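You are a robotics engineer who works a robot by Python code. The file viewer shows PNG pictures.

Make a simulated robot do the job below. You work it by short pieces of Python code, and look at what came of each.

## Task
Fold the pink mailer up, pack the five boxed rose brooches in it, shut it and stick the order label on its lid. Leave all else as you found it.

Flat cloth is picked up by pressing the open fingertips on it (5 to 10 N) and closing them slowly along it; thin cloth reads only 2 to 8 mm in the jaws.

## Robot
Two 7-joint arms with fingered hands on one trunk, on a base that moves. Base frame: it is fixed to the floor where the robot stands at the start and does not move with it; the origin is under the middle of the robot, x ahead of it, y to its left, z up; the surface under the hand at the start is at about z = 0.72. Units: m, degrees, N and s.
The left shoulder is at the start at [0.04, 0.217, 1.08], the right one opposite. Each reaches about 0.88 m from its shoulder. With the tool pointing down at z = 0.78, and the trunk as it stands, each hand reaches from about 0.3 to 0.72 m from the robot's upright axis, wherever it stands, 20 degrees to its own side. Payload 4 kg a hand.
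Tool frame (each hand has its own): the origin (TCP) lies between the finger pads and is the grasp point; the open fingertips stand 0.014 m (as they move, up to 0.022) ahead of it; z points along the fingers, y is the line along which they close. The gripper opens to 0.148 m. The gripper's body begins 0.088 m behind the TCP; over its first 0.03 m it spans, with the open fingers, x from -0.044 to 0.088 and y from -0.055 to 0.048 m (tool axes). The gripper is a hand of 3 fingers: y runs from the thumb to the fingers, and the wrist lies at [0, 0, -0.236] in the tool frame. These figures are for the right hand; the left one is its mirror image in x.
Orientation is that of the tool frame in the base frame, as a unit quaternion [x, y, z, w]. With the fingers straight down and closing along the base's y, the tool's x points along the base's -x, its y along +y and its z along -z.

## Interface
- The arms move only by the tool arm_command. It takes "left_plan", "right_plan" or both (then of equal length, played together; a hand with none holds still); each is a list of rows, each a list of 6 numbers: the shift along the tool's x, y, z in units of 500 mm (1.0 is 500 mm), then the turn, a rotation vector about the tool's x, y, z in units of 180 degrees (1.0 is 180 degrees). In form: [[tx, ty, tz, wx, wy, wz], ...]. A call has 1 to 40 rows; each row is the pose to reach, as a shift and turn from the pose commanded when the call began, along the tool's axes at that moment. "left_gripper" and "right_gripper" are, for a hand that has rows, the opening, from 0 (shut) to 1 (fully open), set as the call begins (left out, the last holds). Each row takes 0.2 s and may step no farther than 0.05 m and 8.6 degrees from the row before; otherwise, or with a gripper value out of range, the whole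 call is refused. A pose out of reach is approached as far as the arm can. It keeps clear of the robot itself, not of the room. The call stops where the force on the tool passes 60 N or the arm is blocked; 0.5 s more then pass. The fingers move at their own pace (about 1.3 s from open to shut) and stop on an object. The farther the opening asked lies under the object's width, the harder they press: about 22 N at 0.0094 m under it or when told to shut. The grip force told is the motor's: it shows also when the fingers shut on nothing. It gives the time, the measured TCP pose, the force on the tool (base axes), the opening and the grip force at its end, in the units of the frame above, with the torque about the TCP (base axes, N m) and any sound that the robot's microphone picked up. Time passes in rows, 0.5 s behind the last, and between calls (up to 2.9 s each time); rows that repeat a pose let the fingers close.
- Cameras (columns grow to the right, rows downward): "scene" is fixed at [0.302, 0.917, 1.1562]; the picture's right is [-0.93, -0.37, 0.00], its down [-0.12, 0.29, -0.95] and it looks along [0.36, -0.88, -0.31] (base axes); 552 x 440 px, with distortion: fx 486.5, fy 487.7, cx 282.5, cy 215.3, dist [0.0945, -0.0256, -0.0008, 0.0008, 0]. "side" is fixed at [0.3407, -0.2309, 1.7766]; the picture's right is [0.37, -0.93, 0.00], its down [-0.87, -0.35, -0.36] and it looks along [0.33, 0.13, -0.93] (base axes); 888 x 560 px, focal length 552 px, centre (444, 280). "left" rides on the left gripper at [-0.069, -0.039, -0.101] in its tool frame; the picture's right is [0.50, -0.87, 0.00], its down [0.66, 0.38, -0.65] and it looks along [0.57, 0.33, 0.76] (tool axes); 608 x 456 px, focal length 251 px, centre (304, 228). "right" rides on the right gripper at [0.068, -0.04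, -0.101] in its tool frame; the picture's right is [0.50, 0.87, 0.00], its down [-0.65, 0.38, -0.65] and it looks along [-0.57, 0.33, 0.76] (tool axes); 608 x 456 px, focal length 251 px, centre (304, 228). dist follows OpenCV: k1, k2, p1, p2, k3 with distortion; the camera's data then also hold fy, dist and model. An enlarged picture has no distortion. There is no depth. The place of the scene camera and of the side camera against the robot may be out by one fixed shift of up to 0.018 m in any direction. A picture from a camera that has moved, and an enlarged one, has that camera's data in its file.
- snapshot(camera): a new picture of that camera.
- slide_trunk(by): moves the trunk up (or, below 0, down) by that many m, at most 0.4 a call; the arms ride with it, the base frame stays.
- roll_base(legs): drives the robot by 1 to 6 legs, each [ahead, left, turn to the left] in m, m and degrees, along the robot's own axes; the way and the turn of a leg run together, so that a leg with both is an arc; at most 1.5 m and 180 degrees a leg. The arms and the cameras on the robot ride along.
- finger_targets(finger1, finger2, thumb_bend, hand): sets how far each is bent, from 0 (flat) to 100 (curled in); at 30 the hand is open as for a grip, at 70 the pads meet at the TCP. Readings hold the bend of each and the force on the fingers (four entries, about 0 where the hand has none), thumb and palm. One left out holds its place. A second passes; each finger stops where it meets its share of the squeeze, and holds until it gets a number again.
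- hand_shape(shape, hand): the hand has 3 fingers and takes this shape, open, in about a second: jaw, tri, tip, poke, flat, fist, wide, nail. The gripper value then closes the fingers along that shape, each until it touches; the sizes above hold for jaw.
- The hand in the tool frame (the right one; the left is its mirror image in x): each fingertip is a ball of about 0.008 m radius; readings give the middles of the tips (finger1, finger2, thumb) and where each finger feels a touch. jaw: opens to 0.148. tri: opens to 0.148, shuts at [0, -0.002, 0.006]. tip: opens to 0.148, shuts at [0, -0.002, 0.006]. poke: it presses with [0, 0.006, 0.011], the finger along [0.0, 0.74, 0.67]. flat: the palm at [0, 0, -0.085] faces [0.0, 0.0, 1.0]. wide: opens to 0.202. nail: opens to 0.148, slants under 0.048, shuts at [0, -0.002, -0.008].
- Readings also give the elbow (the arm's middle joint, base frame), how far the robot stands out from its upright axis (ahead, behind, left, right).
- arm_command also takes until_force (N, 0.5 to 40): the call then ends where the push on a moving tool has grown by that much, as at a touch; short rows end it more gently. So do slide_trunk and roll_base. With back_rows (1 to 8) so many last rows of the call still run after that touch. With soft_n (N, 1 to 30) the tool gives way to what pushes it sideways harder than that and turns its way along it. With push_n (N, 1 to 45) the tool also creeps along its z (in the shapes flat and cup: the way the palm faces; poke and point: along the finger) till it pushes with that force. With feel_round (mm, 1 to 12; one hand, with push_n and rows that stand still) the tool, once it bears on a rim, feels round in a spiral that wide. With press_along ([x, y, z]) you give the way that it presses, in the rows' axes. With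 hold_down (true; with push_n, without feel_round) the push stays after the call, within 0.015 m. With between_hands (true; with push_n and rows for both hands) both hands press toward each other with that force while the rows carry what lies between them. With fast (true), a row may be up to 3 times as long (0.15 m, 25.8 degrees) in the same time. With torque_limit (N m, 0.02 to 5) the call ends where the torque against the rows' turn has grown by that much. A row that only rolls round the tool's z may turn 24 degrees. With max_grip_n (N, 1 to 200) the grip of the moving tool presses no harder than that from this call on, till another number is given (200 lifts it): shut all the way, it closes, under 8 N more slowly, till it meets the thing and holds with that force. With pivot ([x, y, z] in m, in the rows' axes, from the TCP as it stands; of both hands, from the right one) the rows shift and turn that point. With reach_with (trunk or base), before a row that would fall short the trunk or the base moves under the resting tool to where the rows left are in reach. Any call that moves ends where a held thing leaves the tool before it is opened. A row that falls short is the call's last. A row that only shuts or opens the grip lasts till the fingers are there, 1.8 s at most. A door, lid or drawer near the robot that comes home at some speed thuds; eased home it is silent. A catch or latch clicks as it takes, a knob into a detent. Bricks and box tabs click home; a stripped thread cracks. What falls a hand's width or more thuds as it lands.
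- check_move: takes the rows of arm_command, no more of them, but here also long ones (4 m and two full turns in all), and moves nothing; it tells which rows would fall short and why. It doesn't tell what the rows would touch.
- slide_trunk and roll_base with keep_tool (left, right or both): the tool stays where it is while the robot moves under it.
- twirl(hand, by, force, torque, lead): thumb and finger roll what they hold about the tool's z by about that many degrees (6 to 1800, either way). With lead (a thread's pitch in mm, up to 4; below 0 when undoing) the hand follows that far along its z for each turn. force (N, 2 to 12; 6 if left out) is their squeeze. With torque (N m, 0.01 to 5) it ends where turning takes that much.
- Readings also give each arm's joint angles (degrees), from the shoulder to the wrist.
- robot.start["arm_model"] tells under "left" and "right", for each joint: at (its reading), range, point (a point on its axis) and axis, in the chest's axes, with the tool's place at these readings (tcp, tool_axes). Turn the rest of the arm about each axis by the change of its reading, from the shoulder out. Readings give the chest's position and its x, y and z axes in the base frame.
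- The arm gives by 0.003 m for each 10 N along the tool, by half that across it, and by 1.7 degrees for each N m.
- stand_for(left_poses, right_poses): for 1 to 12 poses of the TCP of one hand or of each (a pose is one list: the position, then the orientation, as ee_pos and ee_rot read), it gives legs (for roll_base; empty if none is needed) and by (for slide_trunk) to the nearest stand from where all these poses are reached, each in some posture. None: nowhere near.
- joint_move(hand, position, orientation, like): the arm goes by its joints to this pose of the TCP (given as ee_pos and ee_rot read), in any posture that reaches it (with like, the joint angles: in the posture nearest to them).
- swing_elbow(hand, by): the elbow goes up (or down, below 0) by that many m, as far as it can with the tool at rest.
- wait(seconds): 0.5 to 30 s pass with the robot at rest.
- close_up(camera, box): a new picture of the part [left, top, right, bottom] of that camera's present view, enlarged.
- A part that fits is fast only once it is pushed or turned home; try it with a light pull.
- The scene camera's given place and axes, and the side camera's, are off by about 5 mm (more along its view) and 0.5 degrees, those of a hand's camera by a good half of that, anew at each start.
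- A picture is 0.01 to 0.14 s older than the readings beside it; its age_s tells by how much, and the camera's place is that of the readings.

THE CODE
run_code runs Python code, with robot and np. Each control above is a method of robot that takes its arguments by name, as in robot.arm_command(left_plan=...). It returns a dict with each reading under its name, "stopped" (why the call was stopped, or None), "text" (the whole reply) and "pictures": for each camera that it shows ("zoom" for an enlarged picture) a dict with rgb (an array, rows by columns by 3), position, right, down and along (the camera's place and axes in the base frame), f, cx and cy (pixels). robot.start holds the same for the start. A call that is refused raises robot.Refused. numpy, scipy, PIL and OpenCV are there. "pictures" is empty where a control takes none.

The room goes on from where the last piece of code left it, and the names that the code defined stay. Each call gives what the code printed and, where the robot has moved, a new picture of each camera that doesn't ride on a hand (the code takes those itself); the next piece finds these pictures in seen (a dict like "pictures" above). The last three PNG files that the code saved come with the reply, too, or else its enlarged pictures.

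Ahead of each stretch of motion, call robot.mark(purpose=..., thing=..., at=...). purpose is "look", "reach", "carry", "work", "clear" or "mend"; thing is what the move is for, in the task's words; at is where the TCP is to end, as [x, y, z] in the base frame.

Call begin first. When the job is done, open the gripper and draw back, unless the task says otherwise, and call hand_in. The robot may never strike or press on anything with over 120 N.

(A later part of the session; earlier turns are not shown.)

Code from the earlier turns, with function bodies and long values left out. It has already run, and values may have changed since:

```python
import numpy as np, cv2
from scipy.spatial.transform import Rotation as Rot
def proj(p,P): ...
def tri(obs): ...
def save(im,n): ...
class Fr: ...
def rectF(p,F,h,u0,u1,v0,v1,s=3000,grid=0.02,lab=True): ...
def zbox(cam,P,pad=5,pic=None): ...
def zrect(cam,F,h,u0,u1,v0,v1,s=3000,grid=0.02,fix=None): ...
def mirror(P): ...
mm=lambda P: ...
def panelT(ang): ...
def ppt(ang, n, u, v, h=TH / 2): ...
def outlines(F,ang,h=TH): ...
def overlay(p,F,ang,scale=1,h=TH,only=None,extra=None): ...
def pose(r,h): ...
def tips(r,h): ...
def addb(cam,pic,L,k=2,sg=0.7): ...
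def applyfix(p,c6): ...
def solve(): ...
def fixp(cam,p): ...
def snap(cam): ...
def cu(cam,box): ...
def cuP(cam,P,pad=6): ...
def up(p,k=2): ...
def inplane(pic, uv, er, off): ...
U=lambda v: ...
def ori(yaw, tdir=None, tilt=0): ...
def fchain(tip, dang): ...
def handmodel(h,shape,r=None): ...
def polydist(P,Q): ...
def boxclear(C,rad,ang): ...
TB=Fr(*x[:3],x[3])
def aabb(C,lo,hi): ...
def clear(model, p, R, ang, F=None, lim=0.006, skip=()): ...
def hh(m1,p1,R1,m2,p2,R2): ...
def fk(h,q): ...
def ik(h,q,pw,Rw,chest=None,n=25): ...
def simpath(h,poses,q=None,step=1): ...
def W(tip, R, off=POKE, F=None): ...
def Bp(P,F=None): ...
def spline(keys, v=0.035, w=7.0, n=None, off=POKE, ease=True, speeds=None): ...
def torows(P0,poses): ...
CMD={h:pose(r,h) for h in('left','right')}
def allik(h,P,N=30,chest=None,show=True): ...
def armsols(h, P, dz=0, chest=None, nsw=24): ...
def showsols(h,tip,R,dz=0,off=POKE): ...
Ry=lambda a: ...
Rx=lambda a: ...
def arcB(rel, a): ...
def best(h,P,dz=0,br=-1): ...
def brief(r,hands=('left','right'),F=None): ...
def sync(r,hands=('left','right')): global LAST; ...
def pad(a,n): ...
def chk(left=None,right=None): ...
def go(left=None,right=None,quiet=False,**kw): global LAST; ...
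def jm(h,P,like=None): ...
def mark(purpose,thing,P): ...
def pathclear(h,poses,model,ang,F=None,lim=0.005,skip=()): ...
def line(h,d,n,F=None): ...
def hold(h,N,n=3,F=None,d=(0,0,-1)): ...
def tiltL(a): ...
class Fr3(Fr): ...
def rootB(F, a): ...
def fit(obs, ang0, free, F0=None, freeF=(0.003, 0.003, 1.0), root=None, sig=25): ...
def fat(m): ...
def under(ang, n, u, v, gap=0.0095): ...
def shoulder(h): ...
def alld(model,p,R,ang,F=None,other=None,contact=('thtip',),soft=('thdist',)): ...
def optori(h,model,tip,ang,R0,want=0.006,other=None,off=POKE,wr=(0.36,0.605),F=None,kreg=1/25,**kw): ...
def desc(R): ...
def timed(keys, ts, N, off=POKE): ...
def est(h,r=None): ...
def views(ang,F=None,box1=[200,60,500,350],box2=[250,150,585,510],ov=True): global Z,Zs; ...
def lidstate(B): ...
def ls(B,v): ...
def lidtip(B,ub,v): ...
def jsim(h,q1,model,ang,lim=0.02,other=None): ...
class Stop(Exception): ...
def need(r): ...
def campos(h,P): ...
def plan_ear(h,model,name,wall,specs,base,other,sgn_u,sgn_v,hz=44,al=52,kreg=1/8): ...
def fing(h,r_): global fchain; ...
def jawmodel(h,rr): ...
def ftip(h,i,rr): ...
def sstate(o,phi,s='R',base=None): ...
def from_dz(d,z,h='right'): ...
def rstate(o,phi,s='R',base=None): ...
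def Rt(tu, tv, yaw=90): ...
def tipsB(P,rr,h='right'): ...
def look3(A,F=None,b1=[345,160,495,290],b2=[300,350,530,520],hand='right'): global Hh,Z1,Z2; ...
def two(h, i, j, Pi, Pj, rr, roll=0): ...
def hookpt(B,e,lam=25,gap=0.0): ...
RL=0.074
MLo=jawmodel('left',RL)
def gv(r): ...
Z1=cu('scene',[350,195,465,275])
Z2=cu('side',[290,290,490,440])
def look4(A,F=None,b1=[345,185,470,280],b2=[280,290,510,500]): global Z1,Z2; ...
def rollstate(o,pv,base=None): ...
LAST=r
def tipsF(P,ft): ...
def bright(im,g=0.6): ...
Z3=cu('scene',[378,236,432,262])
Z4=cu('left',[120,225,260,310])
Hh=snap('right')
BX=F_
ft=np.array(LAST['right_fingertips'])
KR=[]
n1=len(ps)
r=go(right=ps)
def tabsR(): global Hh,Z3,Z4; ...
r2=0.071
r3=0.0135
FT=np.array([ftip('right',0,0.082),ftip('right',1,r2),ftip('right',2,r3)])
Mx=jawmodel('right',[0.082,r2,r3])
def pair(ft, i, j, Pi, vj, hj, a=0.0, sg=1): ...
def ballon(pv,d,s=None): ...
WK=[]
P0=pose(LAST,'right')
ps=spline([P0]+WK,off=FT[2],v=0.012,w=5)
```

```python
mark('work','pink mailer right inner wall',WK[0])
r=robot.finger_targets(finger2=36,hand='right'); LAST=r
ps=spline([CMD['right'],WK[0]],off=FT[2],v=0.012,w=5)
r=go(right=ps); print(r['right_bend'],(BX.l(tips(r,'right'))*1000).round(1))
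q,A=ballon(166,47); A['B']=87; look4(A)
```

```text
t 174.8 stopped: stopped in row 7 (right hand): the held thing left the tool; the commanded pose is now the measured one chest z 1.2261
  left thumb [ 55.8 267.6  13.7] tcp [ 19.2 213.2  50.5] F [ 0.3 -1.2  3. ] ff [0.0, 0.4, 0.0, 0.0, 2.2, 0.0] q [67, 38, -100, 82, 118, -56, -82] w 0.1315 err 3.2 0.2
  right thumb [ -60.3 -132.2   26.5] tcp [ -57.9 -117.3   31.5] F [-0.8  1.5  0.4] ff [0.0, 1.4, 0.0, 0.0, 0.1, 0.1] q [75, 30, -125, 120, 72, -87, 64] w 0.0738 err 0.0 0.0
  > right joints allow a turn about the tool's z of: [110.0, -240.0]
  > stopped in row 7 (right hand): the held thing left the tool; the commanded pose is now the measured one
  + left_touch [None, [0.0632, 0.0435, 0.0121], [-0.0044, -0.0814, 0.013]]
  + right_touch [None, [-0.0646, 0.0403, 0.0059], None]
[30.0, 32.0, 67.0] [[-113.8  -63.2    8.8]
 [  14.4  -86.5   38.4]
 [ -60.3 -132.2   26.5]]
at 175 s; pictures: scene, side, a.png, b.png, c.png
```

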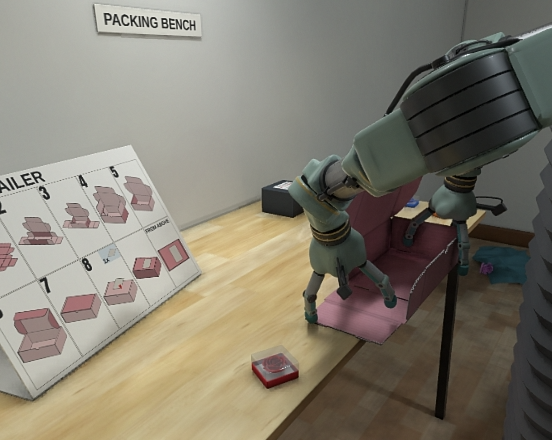

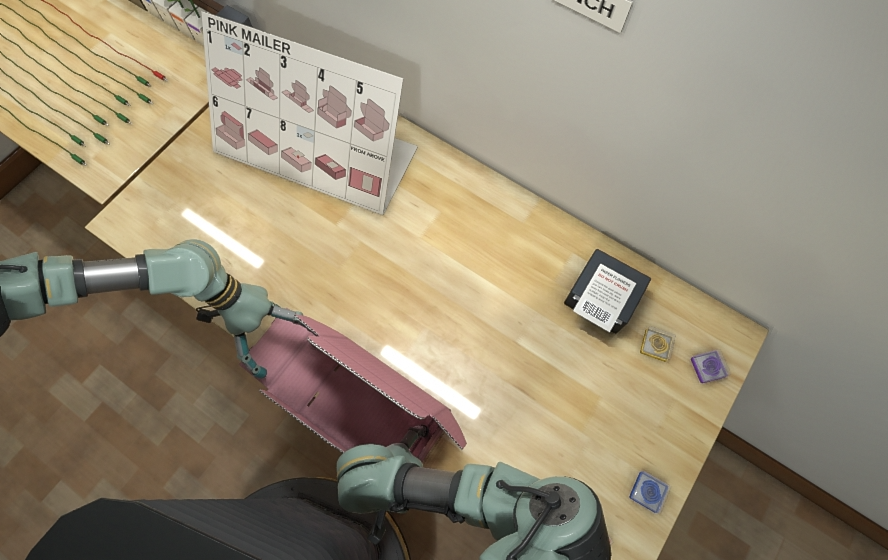

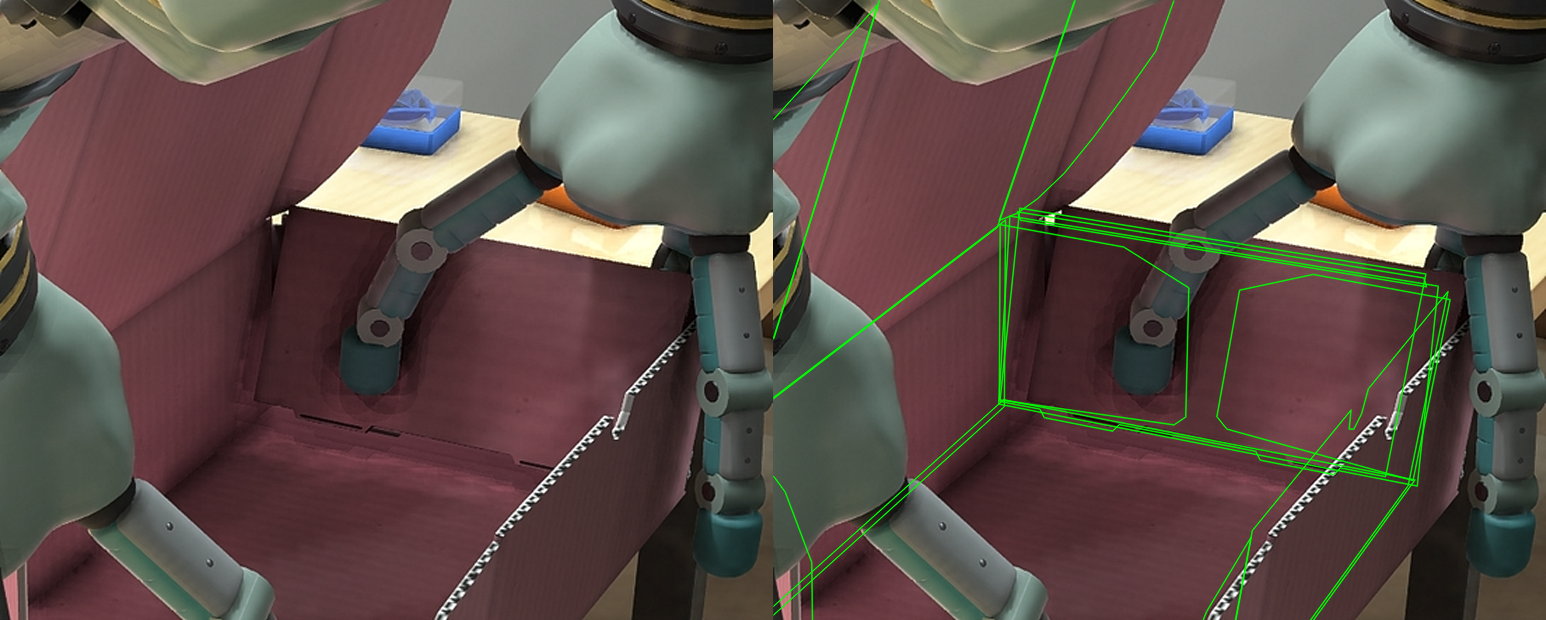

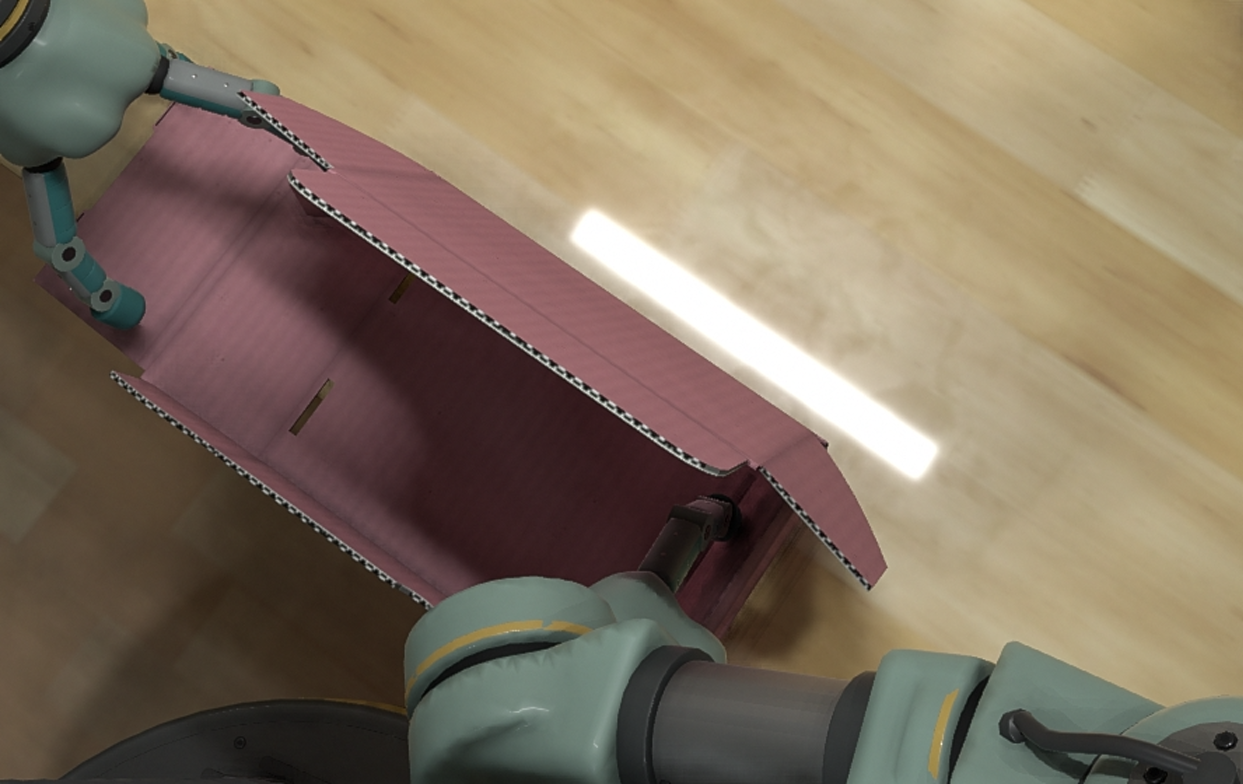

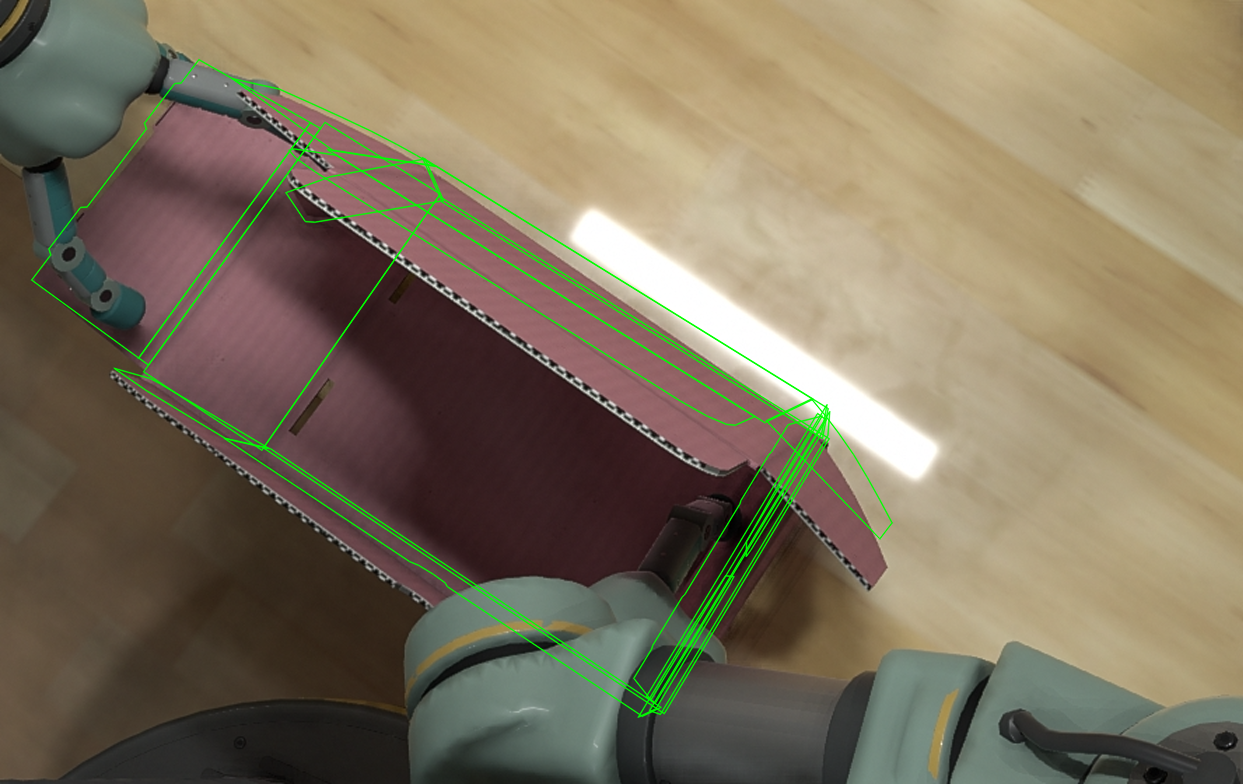

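```python
obs=[(Z2,1.4,'base',-40,113.5,3,311,407),(Z2,1.4,'base',25,113.5,3,392,301),(Z1,1.4,'F',-150.6,10.5,1.5,609,418),(Z2,1.4,'iL',-70.5,273.8,3,36,280),
(Z1,1.4,'iR',70.5,-273.8,0,254,400),(Z1,1.4,'iR',73.4,-201.5,0,295,207),(Z1,1.4,'B',150,-117,1.5,272,217),(Z2,1.4,'B',150,-117,0,827,443),(Z1,1.4,'base',25,-115.5,3,400,433),(Z2,1.4,'eFL',-132.7,188.3,1.5,111,373)]
a0=dict(A); a0.update(sR=45,iR=112)
F_,a3,_=fit(obs,a0,['oR','sR','iR','F','B'],freeF=(0.01,0.01,3),sig=10)
BX=F_; ANG1=dict(a3); CMD['right']=est('right'); CMD['left']=est('left')
print('yaw',BX.a,'table edge u at v=-120,0,120,260:',[round(BX.l(TB.w(np.array([-0.1145,TB.l(BX.w(np.array([-0.05,v,0])))[1],0])))[0]*1000) for v in(-0.12,0,0.12,0.26)])
FT=np.array(LAST['right_fingertips']); rr=np.linalg.norm(FT[:,:2],axis=1); Mx=jawmodel('right',rr); print(FT,rr,tipsF(CMD['right'],FT),desc(Bp(CMD['right'])[1]))
WK=[]
for pv,d,th,roll in((149,50,(-50,-135,45),-9),(136,52,(-48,-134.5,63),-9),(130,50,(-48,-130.5,67),-8),(105,38,(-48,-130,68),-4)):
    q,a=ballon(pv,d); a['B']=89; P=pair(FT,2,1,np.array(th,float),q[1],q[2],roll); WK.append(P)
    print(pv,tipsF(P,FT),desc(Bp(P)[1]),clear(Mx,*Bp(P),a,lim=0.003),best('right',P,0,-1),np.linalg.norm(campos('right',P)[:2]).round(3))
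for vj,hj,roll in((-95,96,0),(-116,96,1)):
    q,a=ballon(95,10); a['F']=88; a['B']=89; P=pair(FT,2,1,np.array((-48,-130,68.)),vj,hj,roll); WK.append(P)
    print(tipsF(P,FT),desc(Bp(P)[1]),clear(Mx,*Bp(P),a,lim=0.003),best('right',P,0,-1),np.linalg.norm(campos('right',P)[:2]).round(3))
```

```text
shift [-11.   -3.7   0. ] turn -2.37 {'B': 86.6, 'lid': 18.0, 'fR': 17.5, 'F': 86.9, 'eFR': 90.0, 'eBR': 90.0, 'eFL': -2.5, 'eBL': 42.0, 'oR': 88.8, 'sR': 43.7, 'iR': 109.2} res mm [1.0, -0.8, 0.2, -0.6, 0.1, -0.8, -1.2, 0.2, 0.3, -0.4, -0.6, 0.2, 1.0, 1.6, 0.1, -1.8, 1.7, 0.2, 0.2, 0.3]
yaw -12.102649354933359 table edge u at v=-120,0,120,260: [-38, -36, -34, -33]
[[ 0.0694  0.0414  0.0064]
 [-0.0641  0.046   0.002 ]
 [ 0.0001 -0.0146  0.0062]] [0.0808104  0.07889747 0.01460034] [[-100.3, -63.7, 8.8], [28.8, -81.7, 38.4], [-44.0, -130.4, 26.5]] [79, -32, 12]
149 [[-112.9, -73.5, 31.2], [19.5, -80.4, 48.1], [-50.0, -135.0, 45.0]] [84, -73, 9] {'iR:f2dist': -2.8, 'iR:f2tip': -5.7} ([67, 35, -108, 119, 86, -99, 50], 25) 0.321
136 [[-119.5, -82.9, 50.7], [13.6, -71.4, 55.6], [-48.0, -134.5, 63.0]] [92, -93, 13] {'tuck:wrist': -1.1, 'iR:f2dist': 0.1, 'iR:f2tip': -3.9} ([70, 33, -108, 117, 96, -104, 43], 27) 0.333
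130 [[-116.8, -75.2, 55.9], [16.6, -70.3, 61.7], [-48.0, -130.5, 67.0]] [90, -95, 12] {'tuck:wrist': -1.0, 'eFR:thtip': 2.5, 'oR:thdist': 1.1, 'oR:thtip': -0.5, 'sR:thdist': 2.6, 'iR:f2dist': 0.7, 'iR:f2tip': -3.6} ([70, 33, -107, 117, 96, -102, 44], 27) 0.331
105 [[-109.9, -66.6, 59.8], [20.6, -77.3, 86.4], [-48.0, -130.0, 68.0]] [84, 6, 7] {'eFR:thtip': 2.0, 'oR:thdist': 1.7, 'oR:thtip': -1.0, 'sR:thdist': 2.8, 'iR:f2dist': 2.7, 'iR:f2tip': -1.9} ([67, 42, -106, 128, 75, -93, 50], 16) 0.32
[[-95.1, -54.6, 64.0], [27.0, -95.6, 100.0], [-48.0, -130.0, 68.0]] [71, 25, 16] {'eFR:thtip': 2.1, 'oR:thdist': 2.0, 'oR:thtip': -0.9} ([64, 46, -107, 133, 61, -90, 65], 11) 0.305
[[-74.3, -45.0, 65.5], [33.4, -116.3, 100.0], [-48.0, -130.0, 68.0]] [56, 13, 16] {'F:f1dist': -9.2, 'F:f1tip': -7.9, 'F:f1mid': 1.3, 'eFR:thtip': 2.1, 'oR:thdist': 1.5, 'oR:thtip': -0.9, 'sR:thdist': 2.9, 'iR:f1dist': -3.1, 'iR:f1tip': 0.6, 'iR:f1mid': 2.6} ([64, 44, -107, 132, 63, -96, 83], 12) 0.295
at 175 s; pictures: none, as the robot has not moved
```

```python
def pair(ft,i,j,Pi,vj,hj,a=0.0,sg=1):
    d=np.linalg.norm(ft[j]-ft[i])*1000; dv=vj-Pi[1]; dh=hj-Pi[2]; E=np.array([sg*np.sqrt(d*d-dv*dv-dh*dh),dv,dh])/d
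    e=U(ft[j]-ft[i]); zt=np.array([0,0,1.]); zt=U(zt-e*(e@zt)); Mt=np.stack([e,zt,np.cross(e,zt)],1)
    z0=np.array([0,0,-1.]); z0=U(z0-E*(z0@E)); z=Rot.from_rotvec(E*np.radians(a)).apply(z0)
    return W(Pi,np.stack([E,z,np.cross(E,z)],1)@Mt.T,ft[i])
WK=[]
for pv,d,th,roll in((145,50,(-52,-135,45),-8),(134,52,(-58,-134.5,62),-7),(128,50,(-60,-130.5,67),-6),(105,38,(-60,-130,68),-3)):
    q,a=ballon(pv,d); a['B']=89; P=pair(FT,2,1,np.array(th,float),q[1],q[2],roll); WK.append(P)
    print(pv,tipsF(P,FT),desc(Bp(P)[1]),clear(Mx,*Bp(P),a,lim=0.003),best('right',P,0,-1),np.linalg.norm(campos('right',P)[:2]).round(3))
for vj,hj,roll in((-95,96,2),(-115,96,4)):
    q,a=ballon(95,10); a['F']=87; a['B']=89; P=pair(FT,2,1,np.array((-60,-130,68.)),vj,hj,roll); WK.append(P)
    print(tipsF(P,FT),desc(Bp(P)[1]),clear(Mx,*Bp(P),a,lim=0.003),best('right',P,0,-1),np.linalg.norm(campos('right',P)[:2]).round(3))
ps=spline([CMD['right']]+WK,off=FT[2],v=0.012,w=5); pl=line('left',(0,0,-2.5),2); print(len(ps)); print(chk(pl,ps))
```

```text
145 [[-117.0, -75.3, 32.9], [15.9, -78.5, 46.5], [-52.0, -135.0, 45.0]] [86, -63, 8] {'iR:f2dist': -5.0, 'iR:f2tip': -8.1} ([67, 36, -108, 120, 85, -98, 48], 24) 0.32
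134 [[-130.0, -82.9, 52.9], [3.1, -71.3, 53.0], [-58.0, -134.5, 62.0]] [93, -95, 11] {'iR:f2dist': -3.3, 'iR:f2tip': -7.4} ([69, 34, -107, 118, 95, -102, 42], 26) 0.326
128 [[-129.4, -75.2, 59.2], [4.2, -70.2, 59.2], [-60.0, -130.5, 67.0]] [90, -99, 10] {'eFR:thtip': 2.5, 'oR:thdist': 1.3, 'oR:thtip': -0.5, 'sR:thdist': 2.8, 'iR:f2dist': -2.9, 'iR:f2tip': -7.2} ([70, 34, -107, 119, 96, -101, 44], 25) 0.322
105 [[-122.3, -66.6, 61.9], [9.4, -77.1, 82.3], [-60.0, -130.0, 68.0]] [84, 13, 7] {'eFR:thtip': 2.0, 'oR:thdist': 1.7, 'oR:thtip': -1.0, 'sR:thdist': 2.9, 'iR:f2dist': -1.2, 'iR:f2tip': -5.9} ([67, 42, -107, 129, 76, -93, 51], 15) 0.31
[[-108.1, -55.0, 67.5], [16.2, -95.0, 96.0], [-60.0, -130.0, 68.0]] [72, 32, 16] {'eFR:thtip': 2.1, 'oR:thdist': 2.1, 'oR:thtip': -0.9, 'iR:f2tip': -0.4} ([64, 47, -108, 134, 61, -88, 64], 10) 0.296
[[-88.9, -45.8, 70.4], [22.5, -115.0, 96.0], [-60.0, -130.0, 68.0]] [58, 25, 16] {'F:f1dist': -0.4, 'F:f1tip': -0.9, 'eFR:thtip': 2.1, 'oR:thdist': 1.8, 'oR:thtip': -0.9, 'sR:f2tip': -0.1, 'iR:f2tip': 0.0} ([64, 46, -108, 134, 61, -91, 80], 10) 0.286
16
every row is in reach
left fingertips at the last pose, as now bent (base frame): [[0.418, 0.145, 0.761], [0.52, 0.074, 0.794], [0.538, 0.187, 0.73]]
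right fingertips at the last pose, as now bent (base frame): [[0.328, -0.095, 0.79], [0.411, -0.198, 0.805], [0.339, -0.184, 0.787]]
at 175 s; pictures: scene, side
```

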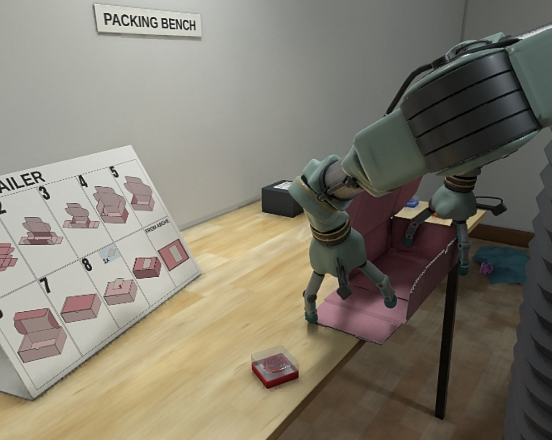

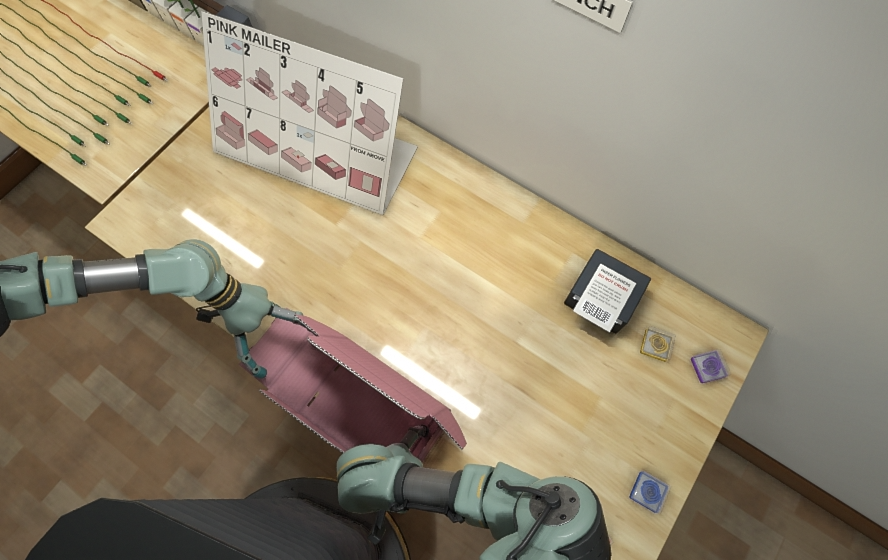

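```python
WK[-1]=pair(FT,2,1,np.array((-60,-130,68.)),-110,98,4); WK[-2]=pair(FT,2,1,np.array((-60,-130,68.)),-92,97,2)
ps=spline([CMD['right']]+WK,off=FT[2],v=0.012,w=4.5)
mark('reach','pink mailer right wall top',ps[-1]); r=go(left=pl,right=ps); print(r['right_bend'],r['right_fingertips'],(BX.l(tips(r,'right'))*1000).round(1))
q,A=ballon(97,10); A.update(B=87,F=86); look4(A)
```

```text
t 177.1 stopped: stopped in row 6 (right hand): the held thing left the tool; the commanded pose is now the measured one chest z 1.2273
  left thumb [ 54.7 269.8  11.5] tcp [ 21.5 215.9  47.6] F [-0.1  0.4  0.9] ff [0.1, 0.3, 0.0, 0.1, 0.7, 0.0] q [67, 38, -100, 82, 119, -56, -82] w 0.1311 err 0.0 0.0
  right thumb [ -55.7 -135.7   53.2] tcp [ -55.6 -120.4   57.1] F [-0.3 -1.7  2. ] ff [0.0, 0.5, 0.1, 0.0, 2.0, 0.1] q [81, 30, -125, 120, 86, -83, 47] w 0.0738 err 0.0 0.0
  > left joints allow a turn about the tool's z of: [100.0, -290.0]
  > right joints allow a turn about the tool's z of: [120.0, -220.0]
  > stopped in row 6 (right hand): the held thing left the tool; the commanded pose is now the measured one
  + left_touch [None, None, [-0.0025, -0.0754, 0.0132]]
  + right_touch [None, [-0.061, 0.0292, 0.011], [0.0001, -0.0064, 0.0046]]
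[30.0, 36.0, 67.0] [[0.0694, 0.0414, 0.0064], [-0.0611, 0.0339, 0.006], [0.0001, -0.0146, 0.0062]] [[-123.9  -79.5   42. ]
 [   6.3  -88.6   48.2]
 [ -55.7 -135.7   53.2]]
at 177 s; pictures: scene, side, a.png, b.png, c.png
```

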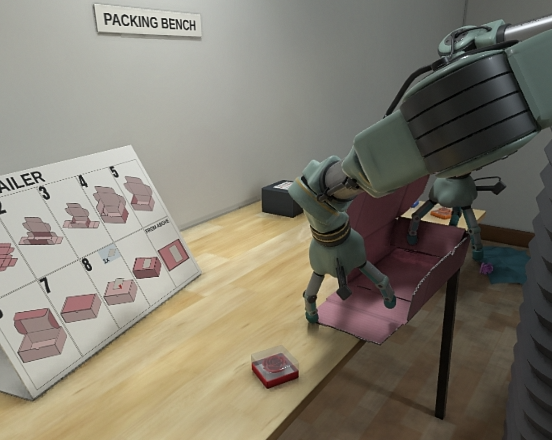

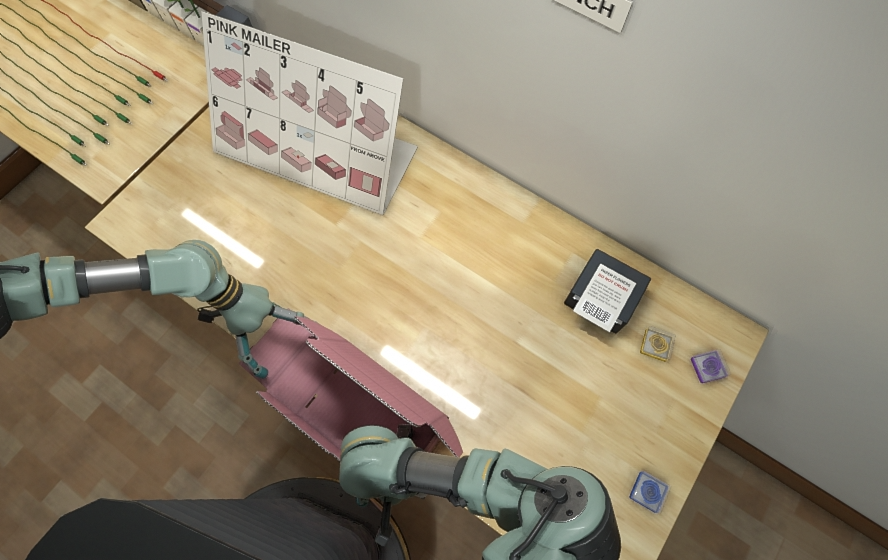

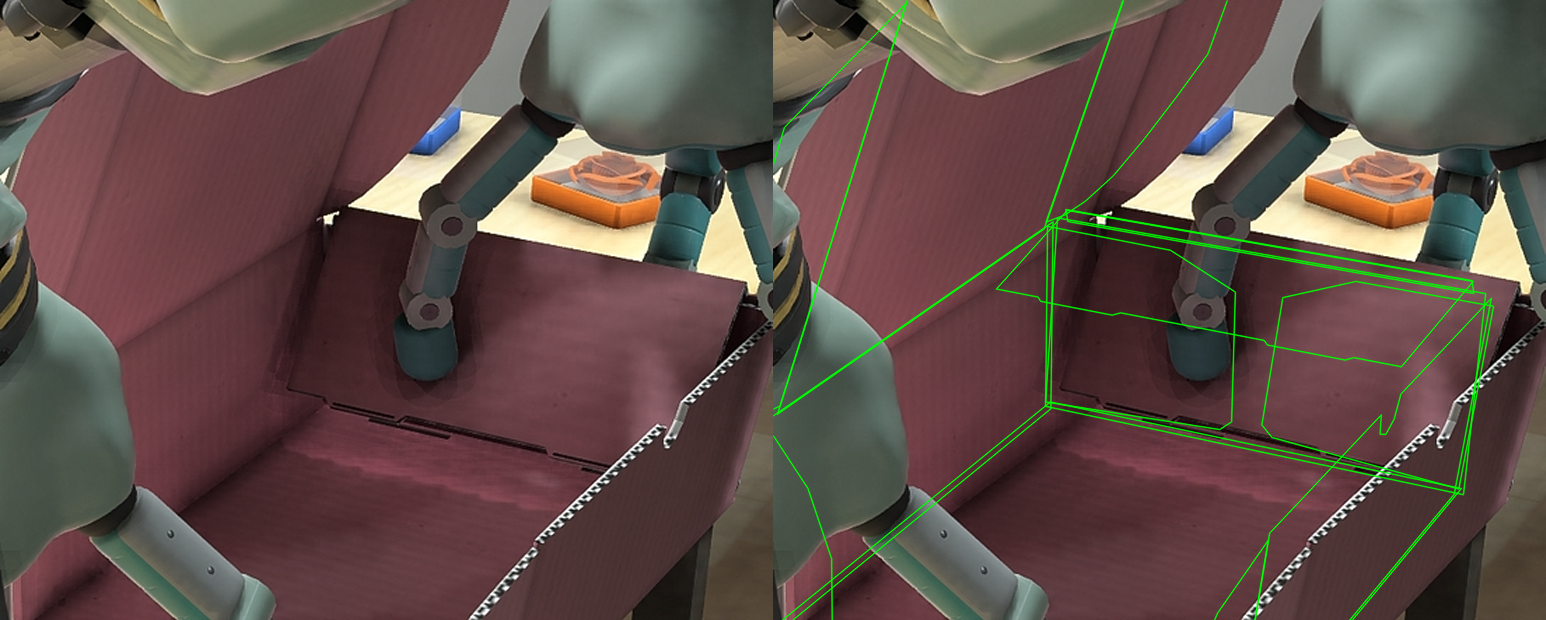

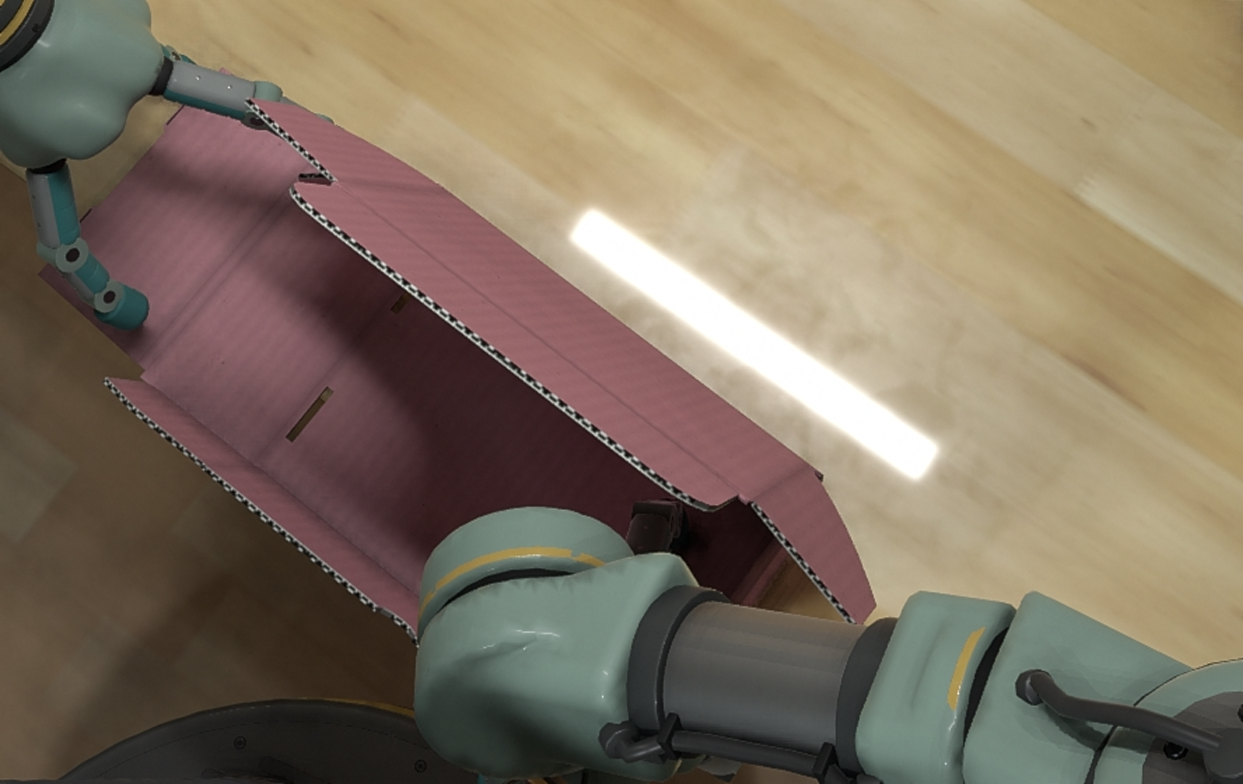

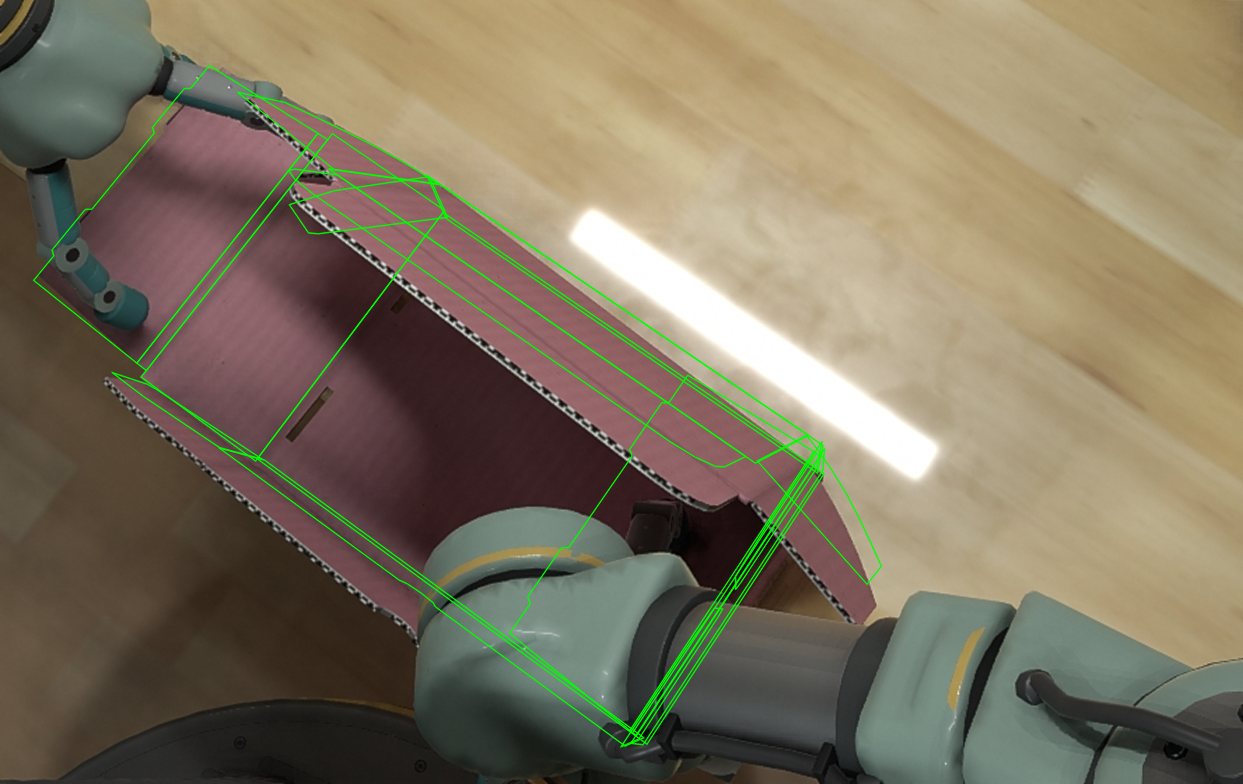

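```python
obs=[(Z2,1.4,'base',-40,113.5,3,309,414),(Z2,1.4,'base',25,113.5,3,394,312),(Z1,1.4,'F',-150.6,10.5,1.5,662,427),(Z2,1.4,'iL',-70.5,273.8,3,38,273),
(Z1,1.4,'iR',70.5,-273.8,0,288,388),(Z1,1.4,'iR',73.4,-201.5,0,351,207),(Z1,1.4,'iR',-73.4,-201.5,0,745,281),(Z1,1.4,'B',150,-117,1.5,321,217),(Z2,1.4,'B',150,-117,0,821,475),(Z1,1.4,'base',25,-115.5,3,451,436),(Z2,1.4,'eFL',-132.7,188.3,1.5,106,380),(Z2,1.4,'F',-150.6,10.5,1.5,375,606)]
a0=dict(ANG1); a0.update(sR=40,iR=100)
F_,a3,_=fit(obs,a0,['oR','sR','iR','F','B'],freeF=(0.01,0.01,3),sig=10)
BX=F_; ANG1=dict(a3); CMD['right']=est('right'); CMD['left']=est('left')
def edge(F=None):
    F=F or BX; return [round(F.l(TB.w(np.array([-0.1145,TB.l(F.w(np.array([-0.05,v,0])))[1],0])))[0]*1000) for v in(-0.12,0,0.12,0.26)]
print('yaw',BX.a,edge())
FT=np.array(LAST['right_fingertips']); rr=np.linalg.norm(FT[:,:2],axis=1); Mx=jawmodel('right',rr); print(tipsF(CMD['right'],FT),desc(Bp(CMD['right'])[1]))
print((BX.l(tips(LAST,'left'))*1000).round(1))
ZL=cu('left',[330,20,560,200]); save(overlay(ZL,BX,ANG1,1.4),'a.png'); Zs=cu('side',[240,280,380,400]); save(overlay(Zs,BX,ANG1,1.2),'b.png')
```

```text
shift [-10.  -3.   0.] turn -2.93 {'B': 85.9, 'lid': 18.0, 'fR': 17.5, 'F': 82.5, 'eFR': 90.0, 'eBR': 90.0, 'eFL': -2.5, 'eBL': 42.0, 'oR': 87.3, 'sR': 40.5, 'iR': 102.6} res mm [0.3, -0.2, 0.1, -0.3, -1.6, 0.3, 0.4, 0.3, 0.4, -0.4, -2.4, -0.0, 1.3, 1.0, -0.0, 2.3, 0.4, 0.1, -0.1, 1.1, -1.1, 0.2, 0.4, 0.6]
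yaw -15.034217488256528 [-22, -26, -31, -36]
[[-109.9, -82.0, 41.5], [20.7, -84.4, 47.6], [-38.9, -134.7, 52.7]] [92, -75, 9]
[[-52.2 208.7  41.7]
 [ 63.8 167.8  74.5]
 [ 50.6 275.8  11.5]]
at 177 s; pictures: a.png, b.png
```

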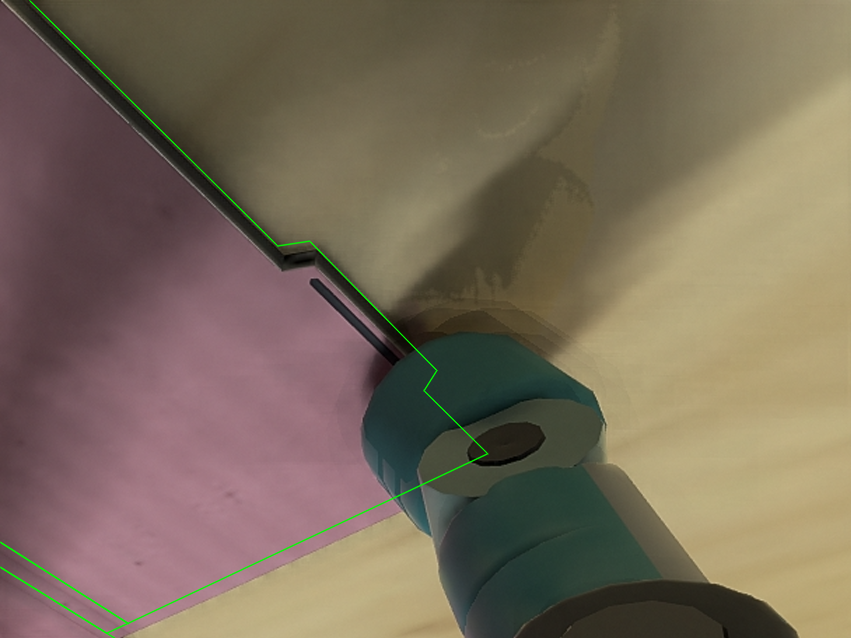

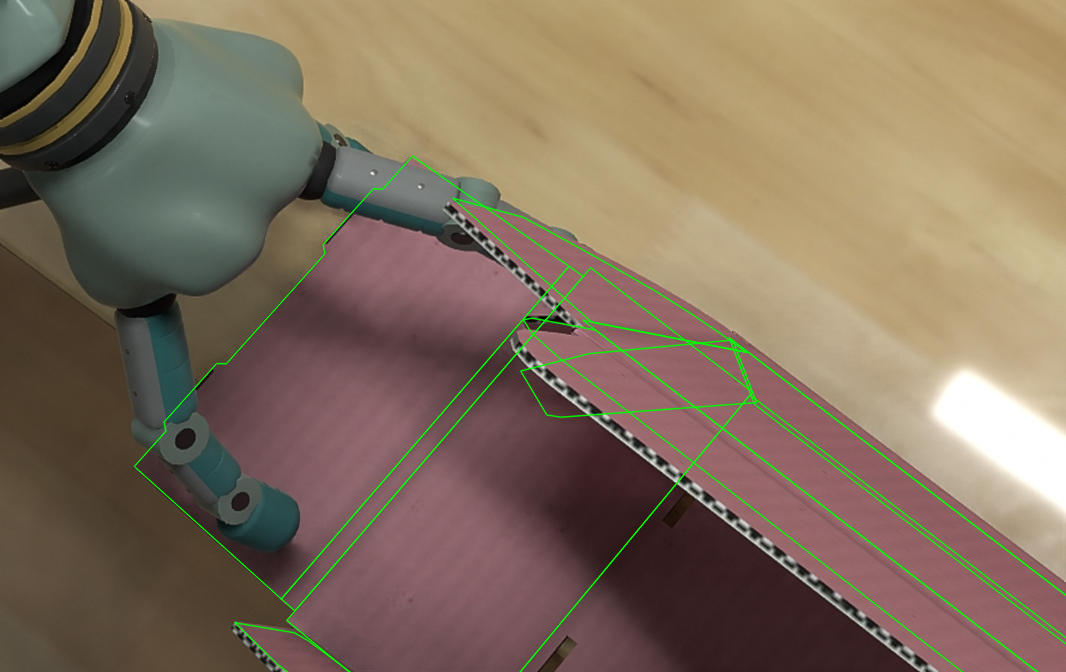

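```python
ANG1['lid']=20
pin=np.array([47,257,12.5]); q,a,al=hookpt(87,42,gap=0,lam=10); P1=two('left',2,1,pin+[0,0,7],q+[2,2,1],RL,0); P2=two('left',2,1,pin+[0,0,-3.5],q+[0,0,-2],RL,0)
p,R=CMD['left']; P0=(p+np.array([0,0,0.006]),R)
print(al,tipsB(P2,RL,'left'),clear(MLo,*Bp(P1),a,lim=0.008),clear(MLo,*Bp(P2),a,lim=0.008))
pl=spline([CMD['left'],P0,P1,P2],off=ftip('left',2,RL),v=0.008,w=3,ease=False); print(len(pl))
def turned(F,about,deg):
    c=F.w(np.array([about[0],about[1],0])/1000); o=c+Rot.from_euler('z',deg,degrees=True).apply(F.w(np.zeros(3))-c); return Fr(o[0],o[1],F.a+deg,F.o[2])
BX0=BX; WK=[]
for dg,pv,d,th,roll in((1.5,130,44,(-41,-131.5,58),-7),(3.2,105,34,(-43,-130,66),-3),(4.3,None,(-97,96),(-44,-130,68),2),(4.5,None,(-114,97),(-44,-130,68),4)):
    BX=turned(BX0,pin,dg); q,a=ballon(pv or 95,d if pv else 10); a['F']=85; a['B']=87
    vj,hj=(q[1],q[2]) if pv else d
    P=pair(FT,2,1,np.array(th,float),vj,hj,roll); WK.append(P)
    print(pv,tipsF(P,FT),desc(Bp(P)[1]),clear(Mx,*Bp(P),a,lim=0.003),best('right',P,0,-1),np.linalg.norm(campos('right',P)[:2]).round(3))
BX2=BX; BX=BX0; print(edge(BX2))
```

```text
30.0 [[-52, 181, 40], [68, 147, 72], [47, 257, 9]] {'eBL:f2dist': 5.0, 'eBL:f2tip': 1.7, 'iL:thtip': 7.0, 'fL:f2prox': -5.1, 'fL:f2dist': 1.6, 'fL:f2tip': 5.3, 'fL:f2mid': -3.3} {'eBL:f2dist': 2.1, 'eBL:f2tip': 0.2, 'iL:thdist': 1.3, 'iL:thtip': -3.5, 'fL:f2prox': 2.5, 'fL:f2mid': 4.4, 'table:thdist': 4.3, 'table:thtip': -0.5}
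6
130 [[-116.1, -85.0, 46.4], [13.4, -75.6, 61.4], [-41.0, -131.5, 58.0]] [97, -26, 7] {'oR:thdist': 2.8, 'oR:thtip': 0.5, 'iR:f2tip': 0.0} ([67, 39, -107, 124, 80, -96, 39], 20) 0.332
105 [[-112.7, -75.2, 57.1], [15.3, -81.0, 83.3], [-43.0, -130.0, 66.0]] [91, 27, 13] {'eFR:thtip': 2.0, 'oR:thdist': 2.1, 'oR:thtip': -1.0, 'iR:f2tip': -0.3} ([66, 46, -107, 129, 66, -86, 39], 15) 0.337
None [[-100.5, -61.3, 63.7], [21.0, -97.0, 96.0], [-44.0, -130.0, 68.0]] [79, 33, 21] {'eFR:thtip': 2.1, 'oR:thdist': 2.4, 'oR:thtip': -0.9} ([63, 51, -107, 132, 53, -80, 50], 12) 0.328
None [[-83.0, -49.9, 66.2], [26.7, -114.0, 97.0], [-44.0, -130.0, 68.0]] [65, 23, 22] {'F:f1dist': -8.3, 'F:f1tip': -9.0, 'F:f1mid': 2.4, 'eFR:thtip': 2.1, 'oR:thdist': 2.1, 'oR:thtip': -0.9} ([63, 49, -108, 132, 53, -86, 68], 12) 0.314
[-51, -46, -41, -36]
at 177 s; pictures: none, as the robot has not moved
```

```python
pin=np.array([32,257,12.5]); q,a,al=hookpt(87,42,gap=0,lam=-15); 
P0=two('left',2,1,np.array([49,274,18.5]),np.array([65,163,72.]),RL,0); P1=two('left',2,1,pin+[1,1,6],q+[2,2,0],RL,0); P2=two('left',2,1,pin+[0,0,-3.5],q+[0,0,0],RL,0)
for P in(P0,P1,P2): print(al,tipsB(P,RL,'left'),clear(MLo,*Bp(P),a,lim=0.006))
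pl=spline([CMD['left'],P0,P1,P2],off=ftip('left',2,RL),v=0.008,w=3,ease=False); print(len(pl))
assert min(v for P in(P1,P2) for k,v in clear(MLo,*Bp(P),a,lim=0.02).items() if k.startswith('fL'))>-1
mark('mend','pink mailer',pl[-1]); r=go(left=pl); print((BX.l(tips(r,'left'))*1000).round(1))
```

```text
32.0 [[-53, 201, 46], [66, 160, 74], [49, 274, 18]] {'iL:thtip': 6.0}
32.0 [[-54, 168, 45], [69, 147, 71], [33, 258, 19]] {'eBL:f2dist': 2.5, 'eBL:f2tip': 1.3, 'fL:f2prox': -2.2, 'fL:f2mid': 0.5}
32.0 [[-57, 170, 39], [66, 149, 69], [32, 257, 9]] {'eBL:f2dist': 1.2, 'eBL:f2tip': 0.3, 'iL:thdist': 1.4, 'iL:thtip': -3.5, 'fL:f2prox': 5.3, 'table:thdist': 4.4, 'table:thtip': -0.5}
7
Traceback (most recent call last):
  File "code116", line 5, in <module>
    assert min(v for P in(P1,P2) for k,v in clear(MLo,*Bp(P),a,lim=0.02).items() if k.startswith('fL'))>-1
           ^^^^^^^^^^^^^^^^^^^^^^^^^^^^^^^^^^^^^^^^^^^^^^^^^^^^^^^^^^^^^^^^^^^^^^^^^^^^^^^^^^^^^^^^^^^^^^^
AssertionError
at 177 s; pictures: none, as the robot has not moved
```

```python
pin=np.array([32,259,12.5]); q,a,al=hookpt(87,42,gap=0,lam=-20)
P0=two('left',2,1,np.array([49,274,17.5]),np.array([65,163,71.]),RL,0); P1=two('left',2,1,pin+[1,1,4.5],q+[2,2,-1],RL,0); P2=two('left',2,1,pin+[0,0,-3.5],q+[0,0,-1],RL,0)
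for P in(P0,P1,P2): print(al,tipsB(P,RL,'left'),clear(MLo,*Bp(P),a,lim=0.006))
pl=spline([CMD['left'],P0,P1,P2],off=ftip('left',2,RL),v=0.008,w=3,ease=False); print(len(pl))
assert min(v for P in(P1,P2) for k,v in clear(MLo,*Bp(P),a,lim=0.02).items() if k.startswith('fL'))>-1
mark('mend','pink mailer',pl[-1]); r=go(left=pl); print((BX.l(tips(r,'left'))*1000).round(1),(BX.l(tips(r,'right'))*1000).round(1))
```

```text
33.5 [[-53, 201, 45], [66, 160, 73], [49, 274, 17]] {'iL:thtip': 5.0}
33.5 [[-55, 171, 43], [68, 148, 69], [33, 260, 17]] {'eBL:f2dist': 2.1, 'eBL:f2tip': 1.3, 'iL:thtip': 4.5, 'fL:f2prox': 0.2, 'fL:f2mid': 3.0}
33.5 [[-58, 172, 38], [65, 150, 68], [32, 259, 9]] {'eBL:f2dist': 0.8, 'eBL:f2tip': 0.1, 'iL:thdist': 1.4, 'iL:thtip': -3.5, 'table:thdist': 4.4, 'table:thtip': -0.5}
6
t 179.3 stopped: None chest z 1.2274
  left thumb [ 30.4 259.   13.2] tcp [ 10.9 197.2  46.4] F [ 0.6 -0.   7.6] ff [0.5, 0.9, 0.0, 0.0, 7.6, 0.0] q [70, 38, -106, 91, 101, -47, -57] w 0.1318 err 3.2 0.8
  right thumb [ -38.8 -132.1   51.4] tcp [ -39.1 -116.4   56.2] F [-0.8  3.7  2.1] ff [0.0, 2.3, 0.0, 0.0, 0.0, 0.1] q [81, 30, -125, 120, 85, -83, 47] w 0.0753 err 2.9 0.3
  > left joints allow a turn about the tool's z of: [110.0, -270.0]
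  + left_touch [[-0.0742, 0.0401, -0.0162], [0.0613, 0.0433, 0.0072], [-0.0045, -0.0797, 0.013]]
  + right_touch [None, [-0.0632, 0.0356, 0.0096], None]
[[-58.4 173.2  40.1]
 [ 63.9 150.6  70. ]
 [ 30.4 259.   13.2]] [[-109.6  -79.2   41.3]
 [  22.7  -75.2   47.6]
 [ -38.8 -132.1   51.4]]
at 179 s; pictures: scene, side
```

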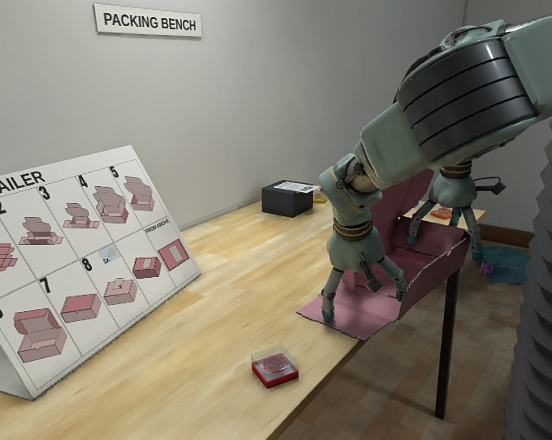

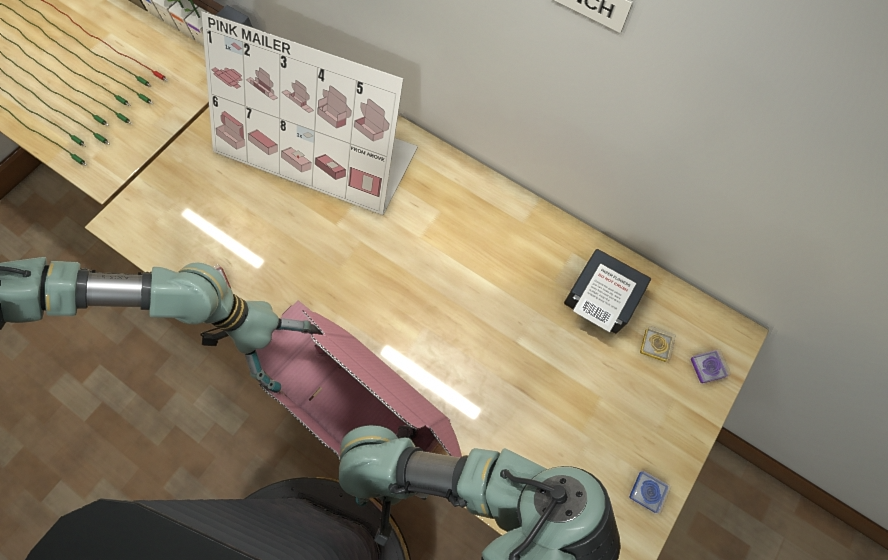

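```python
look4(ANG1,b1=[285,190,485,350],b2=[240,280,500,500])
```

```text
at 179 s; pictures: a.png, b.png, c.png
```

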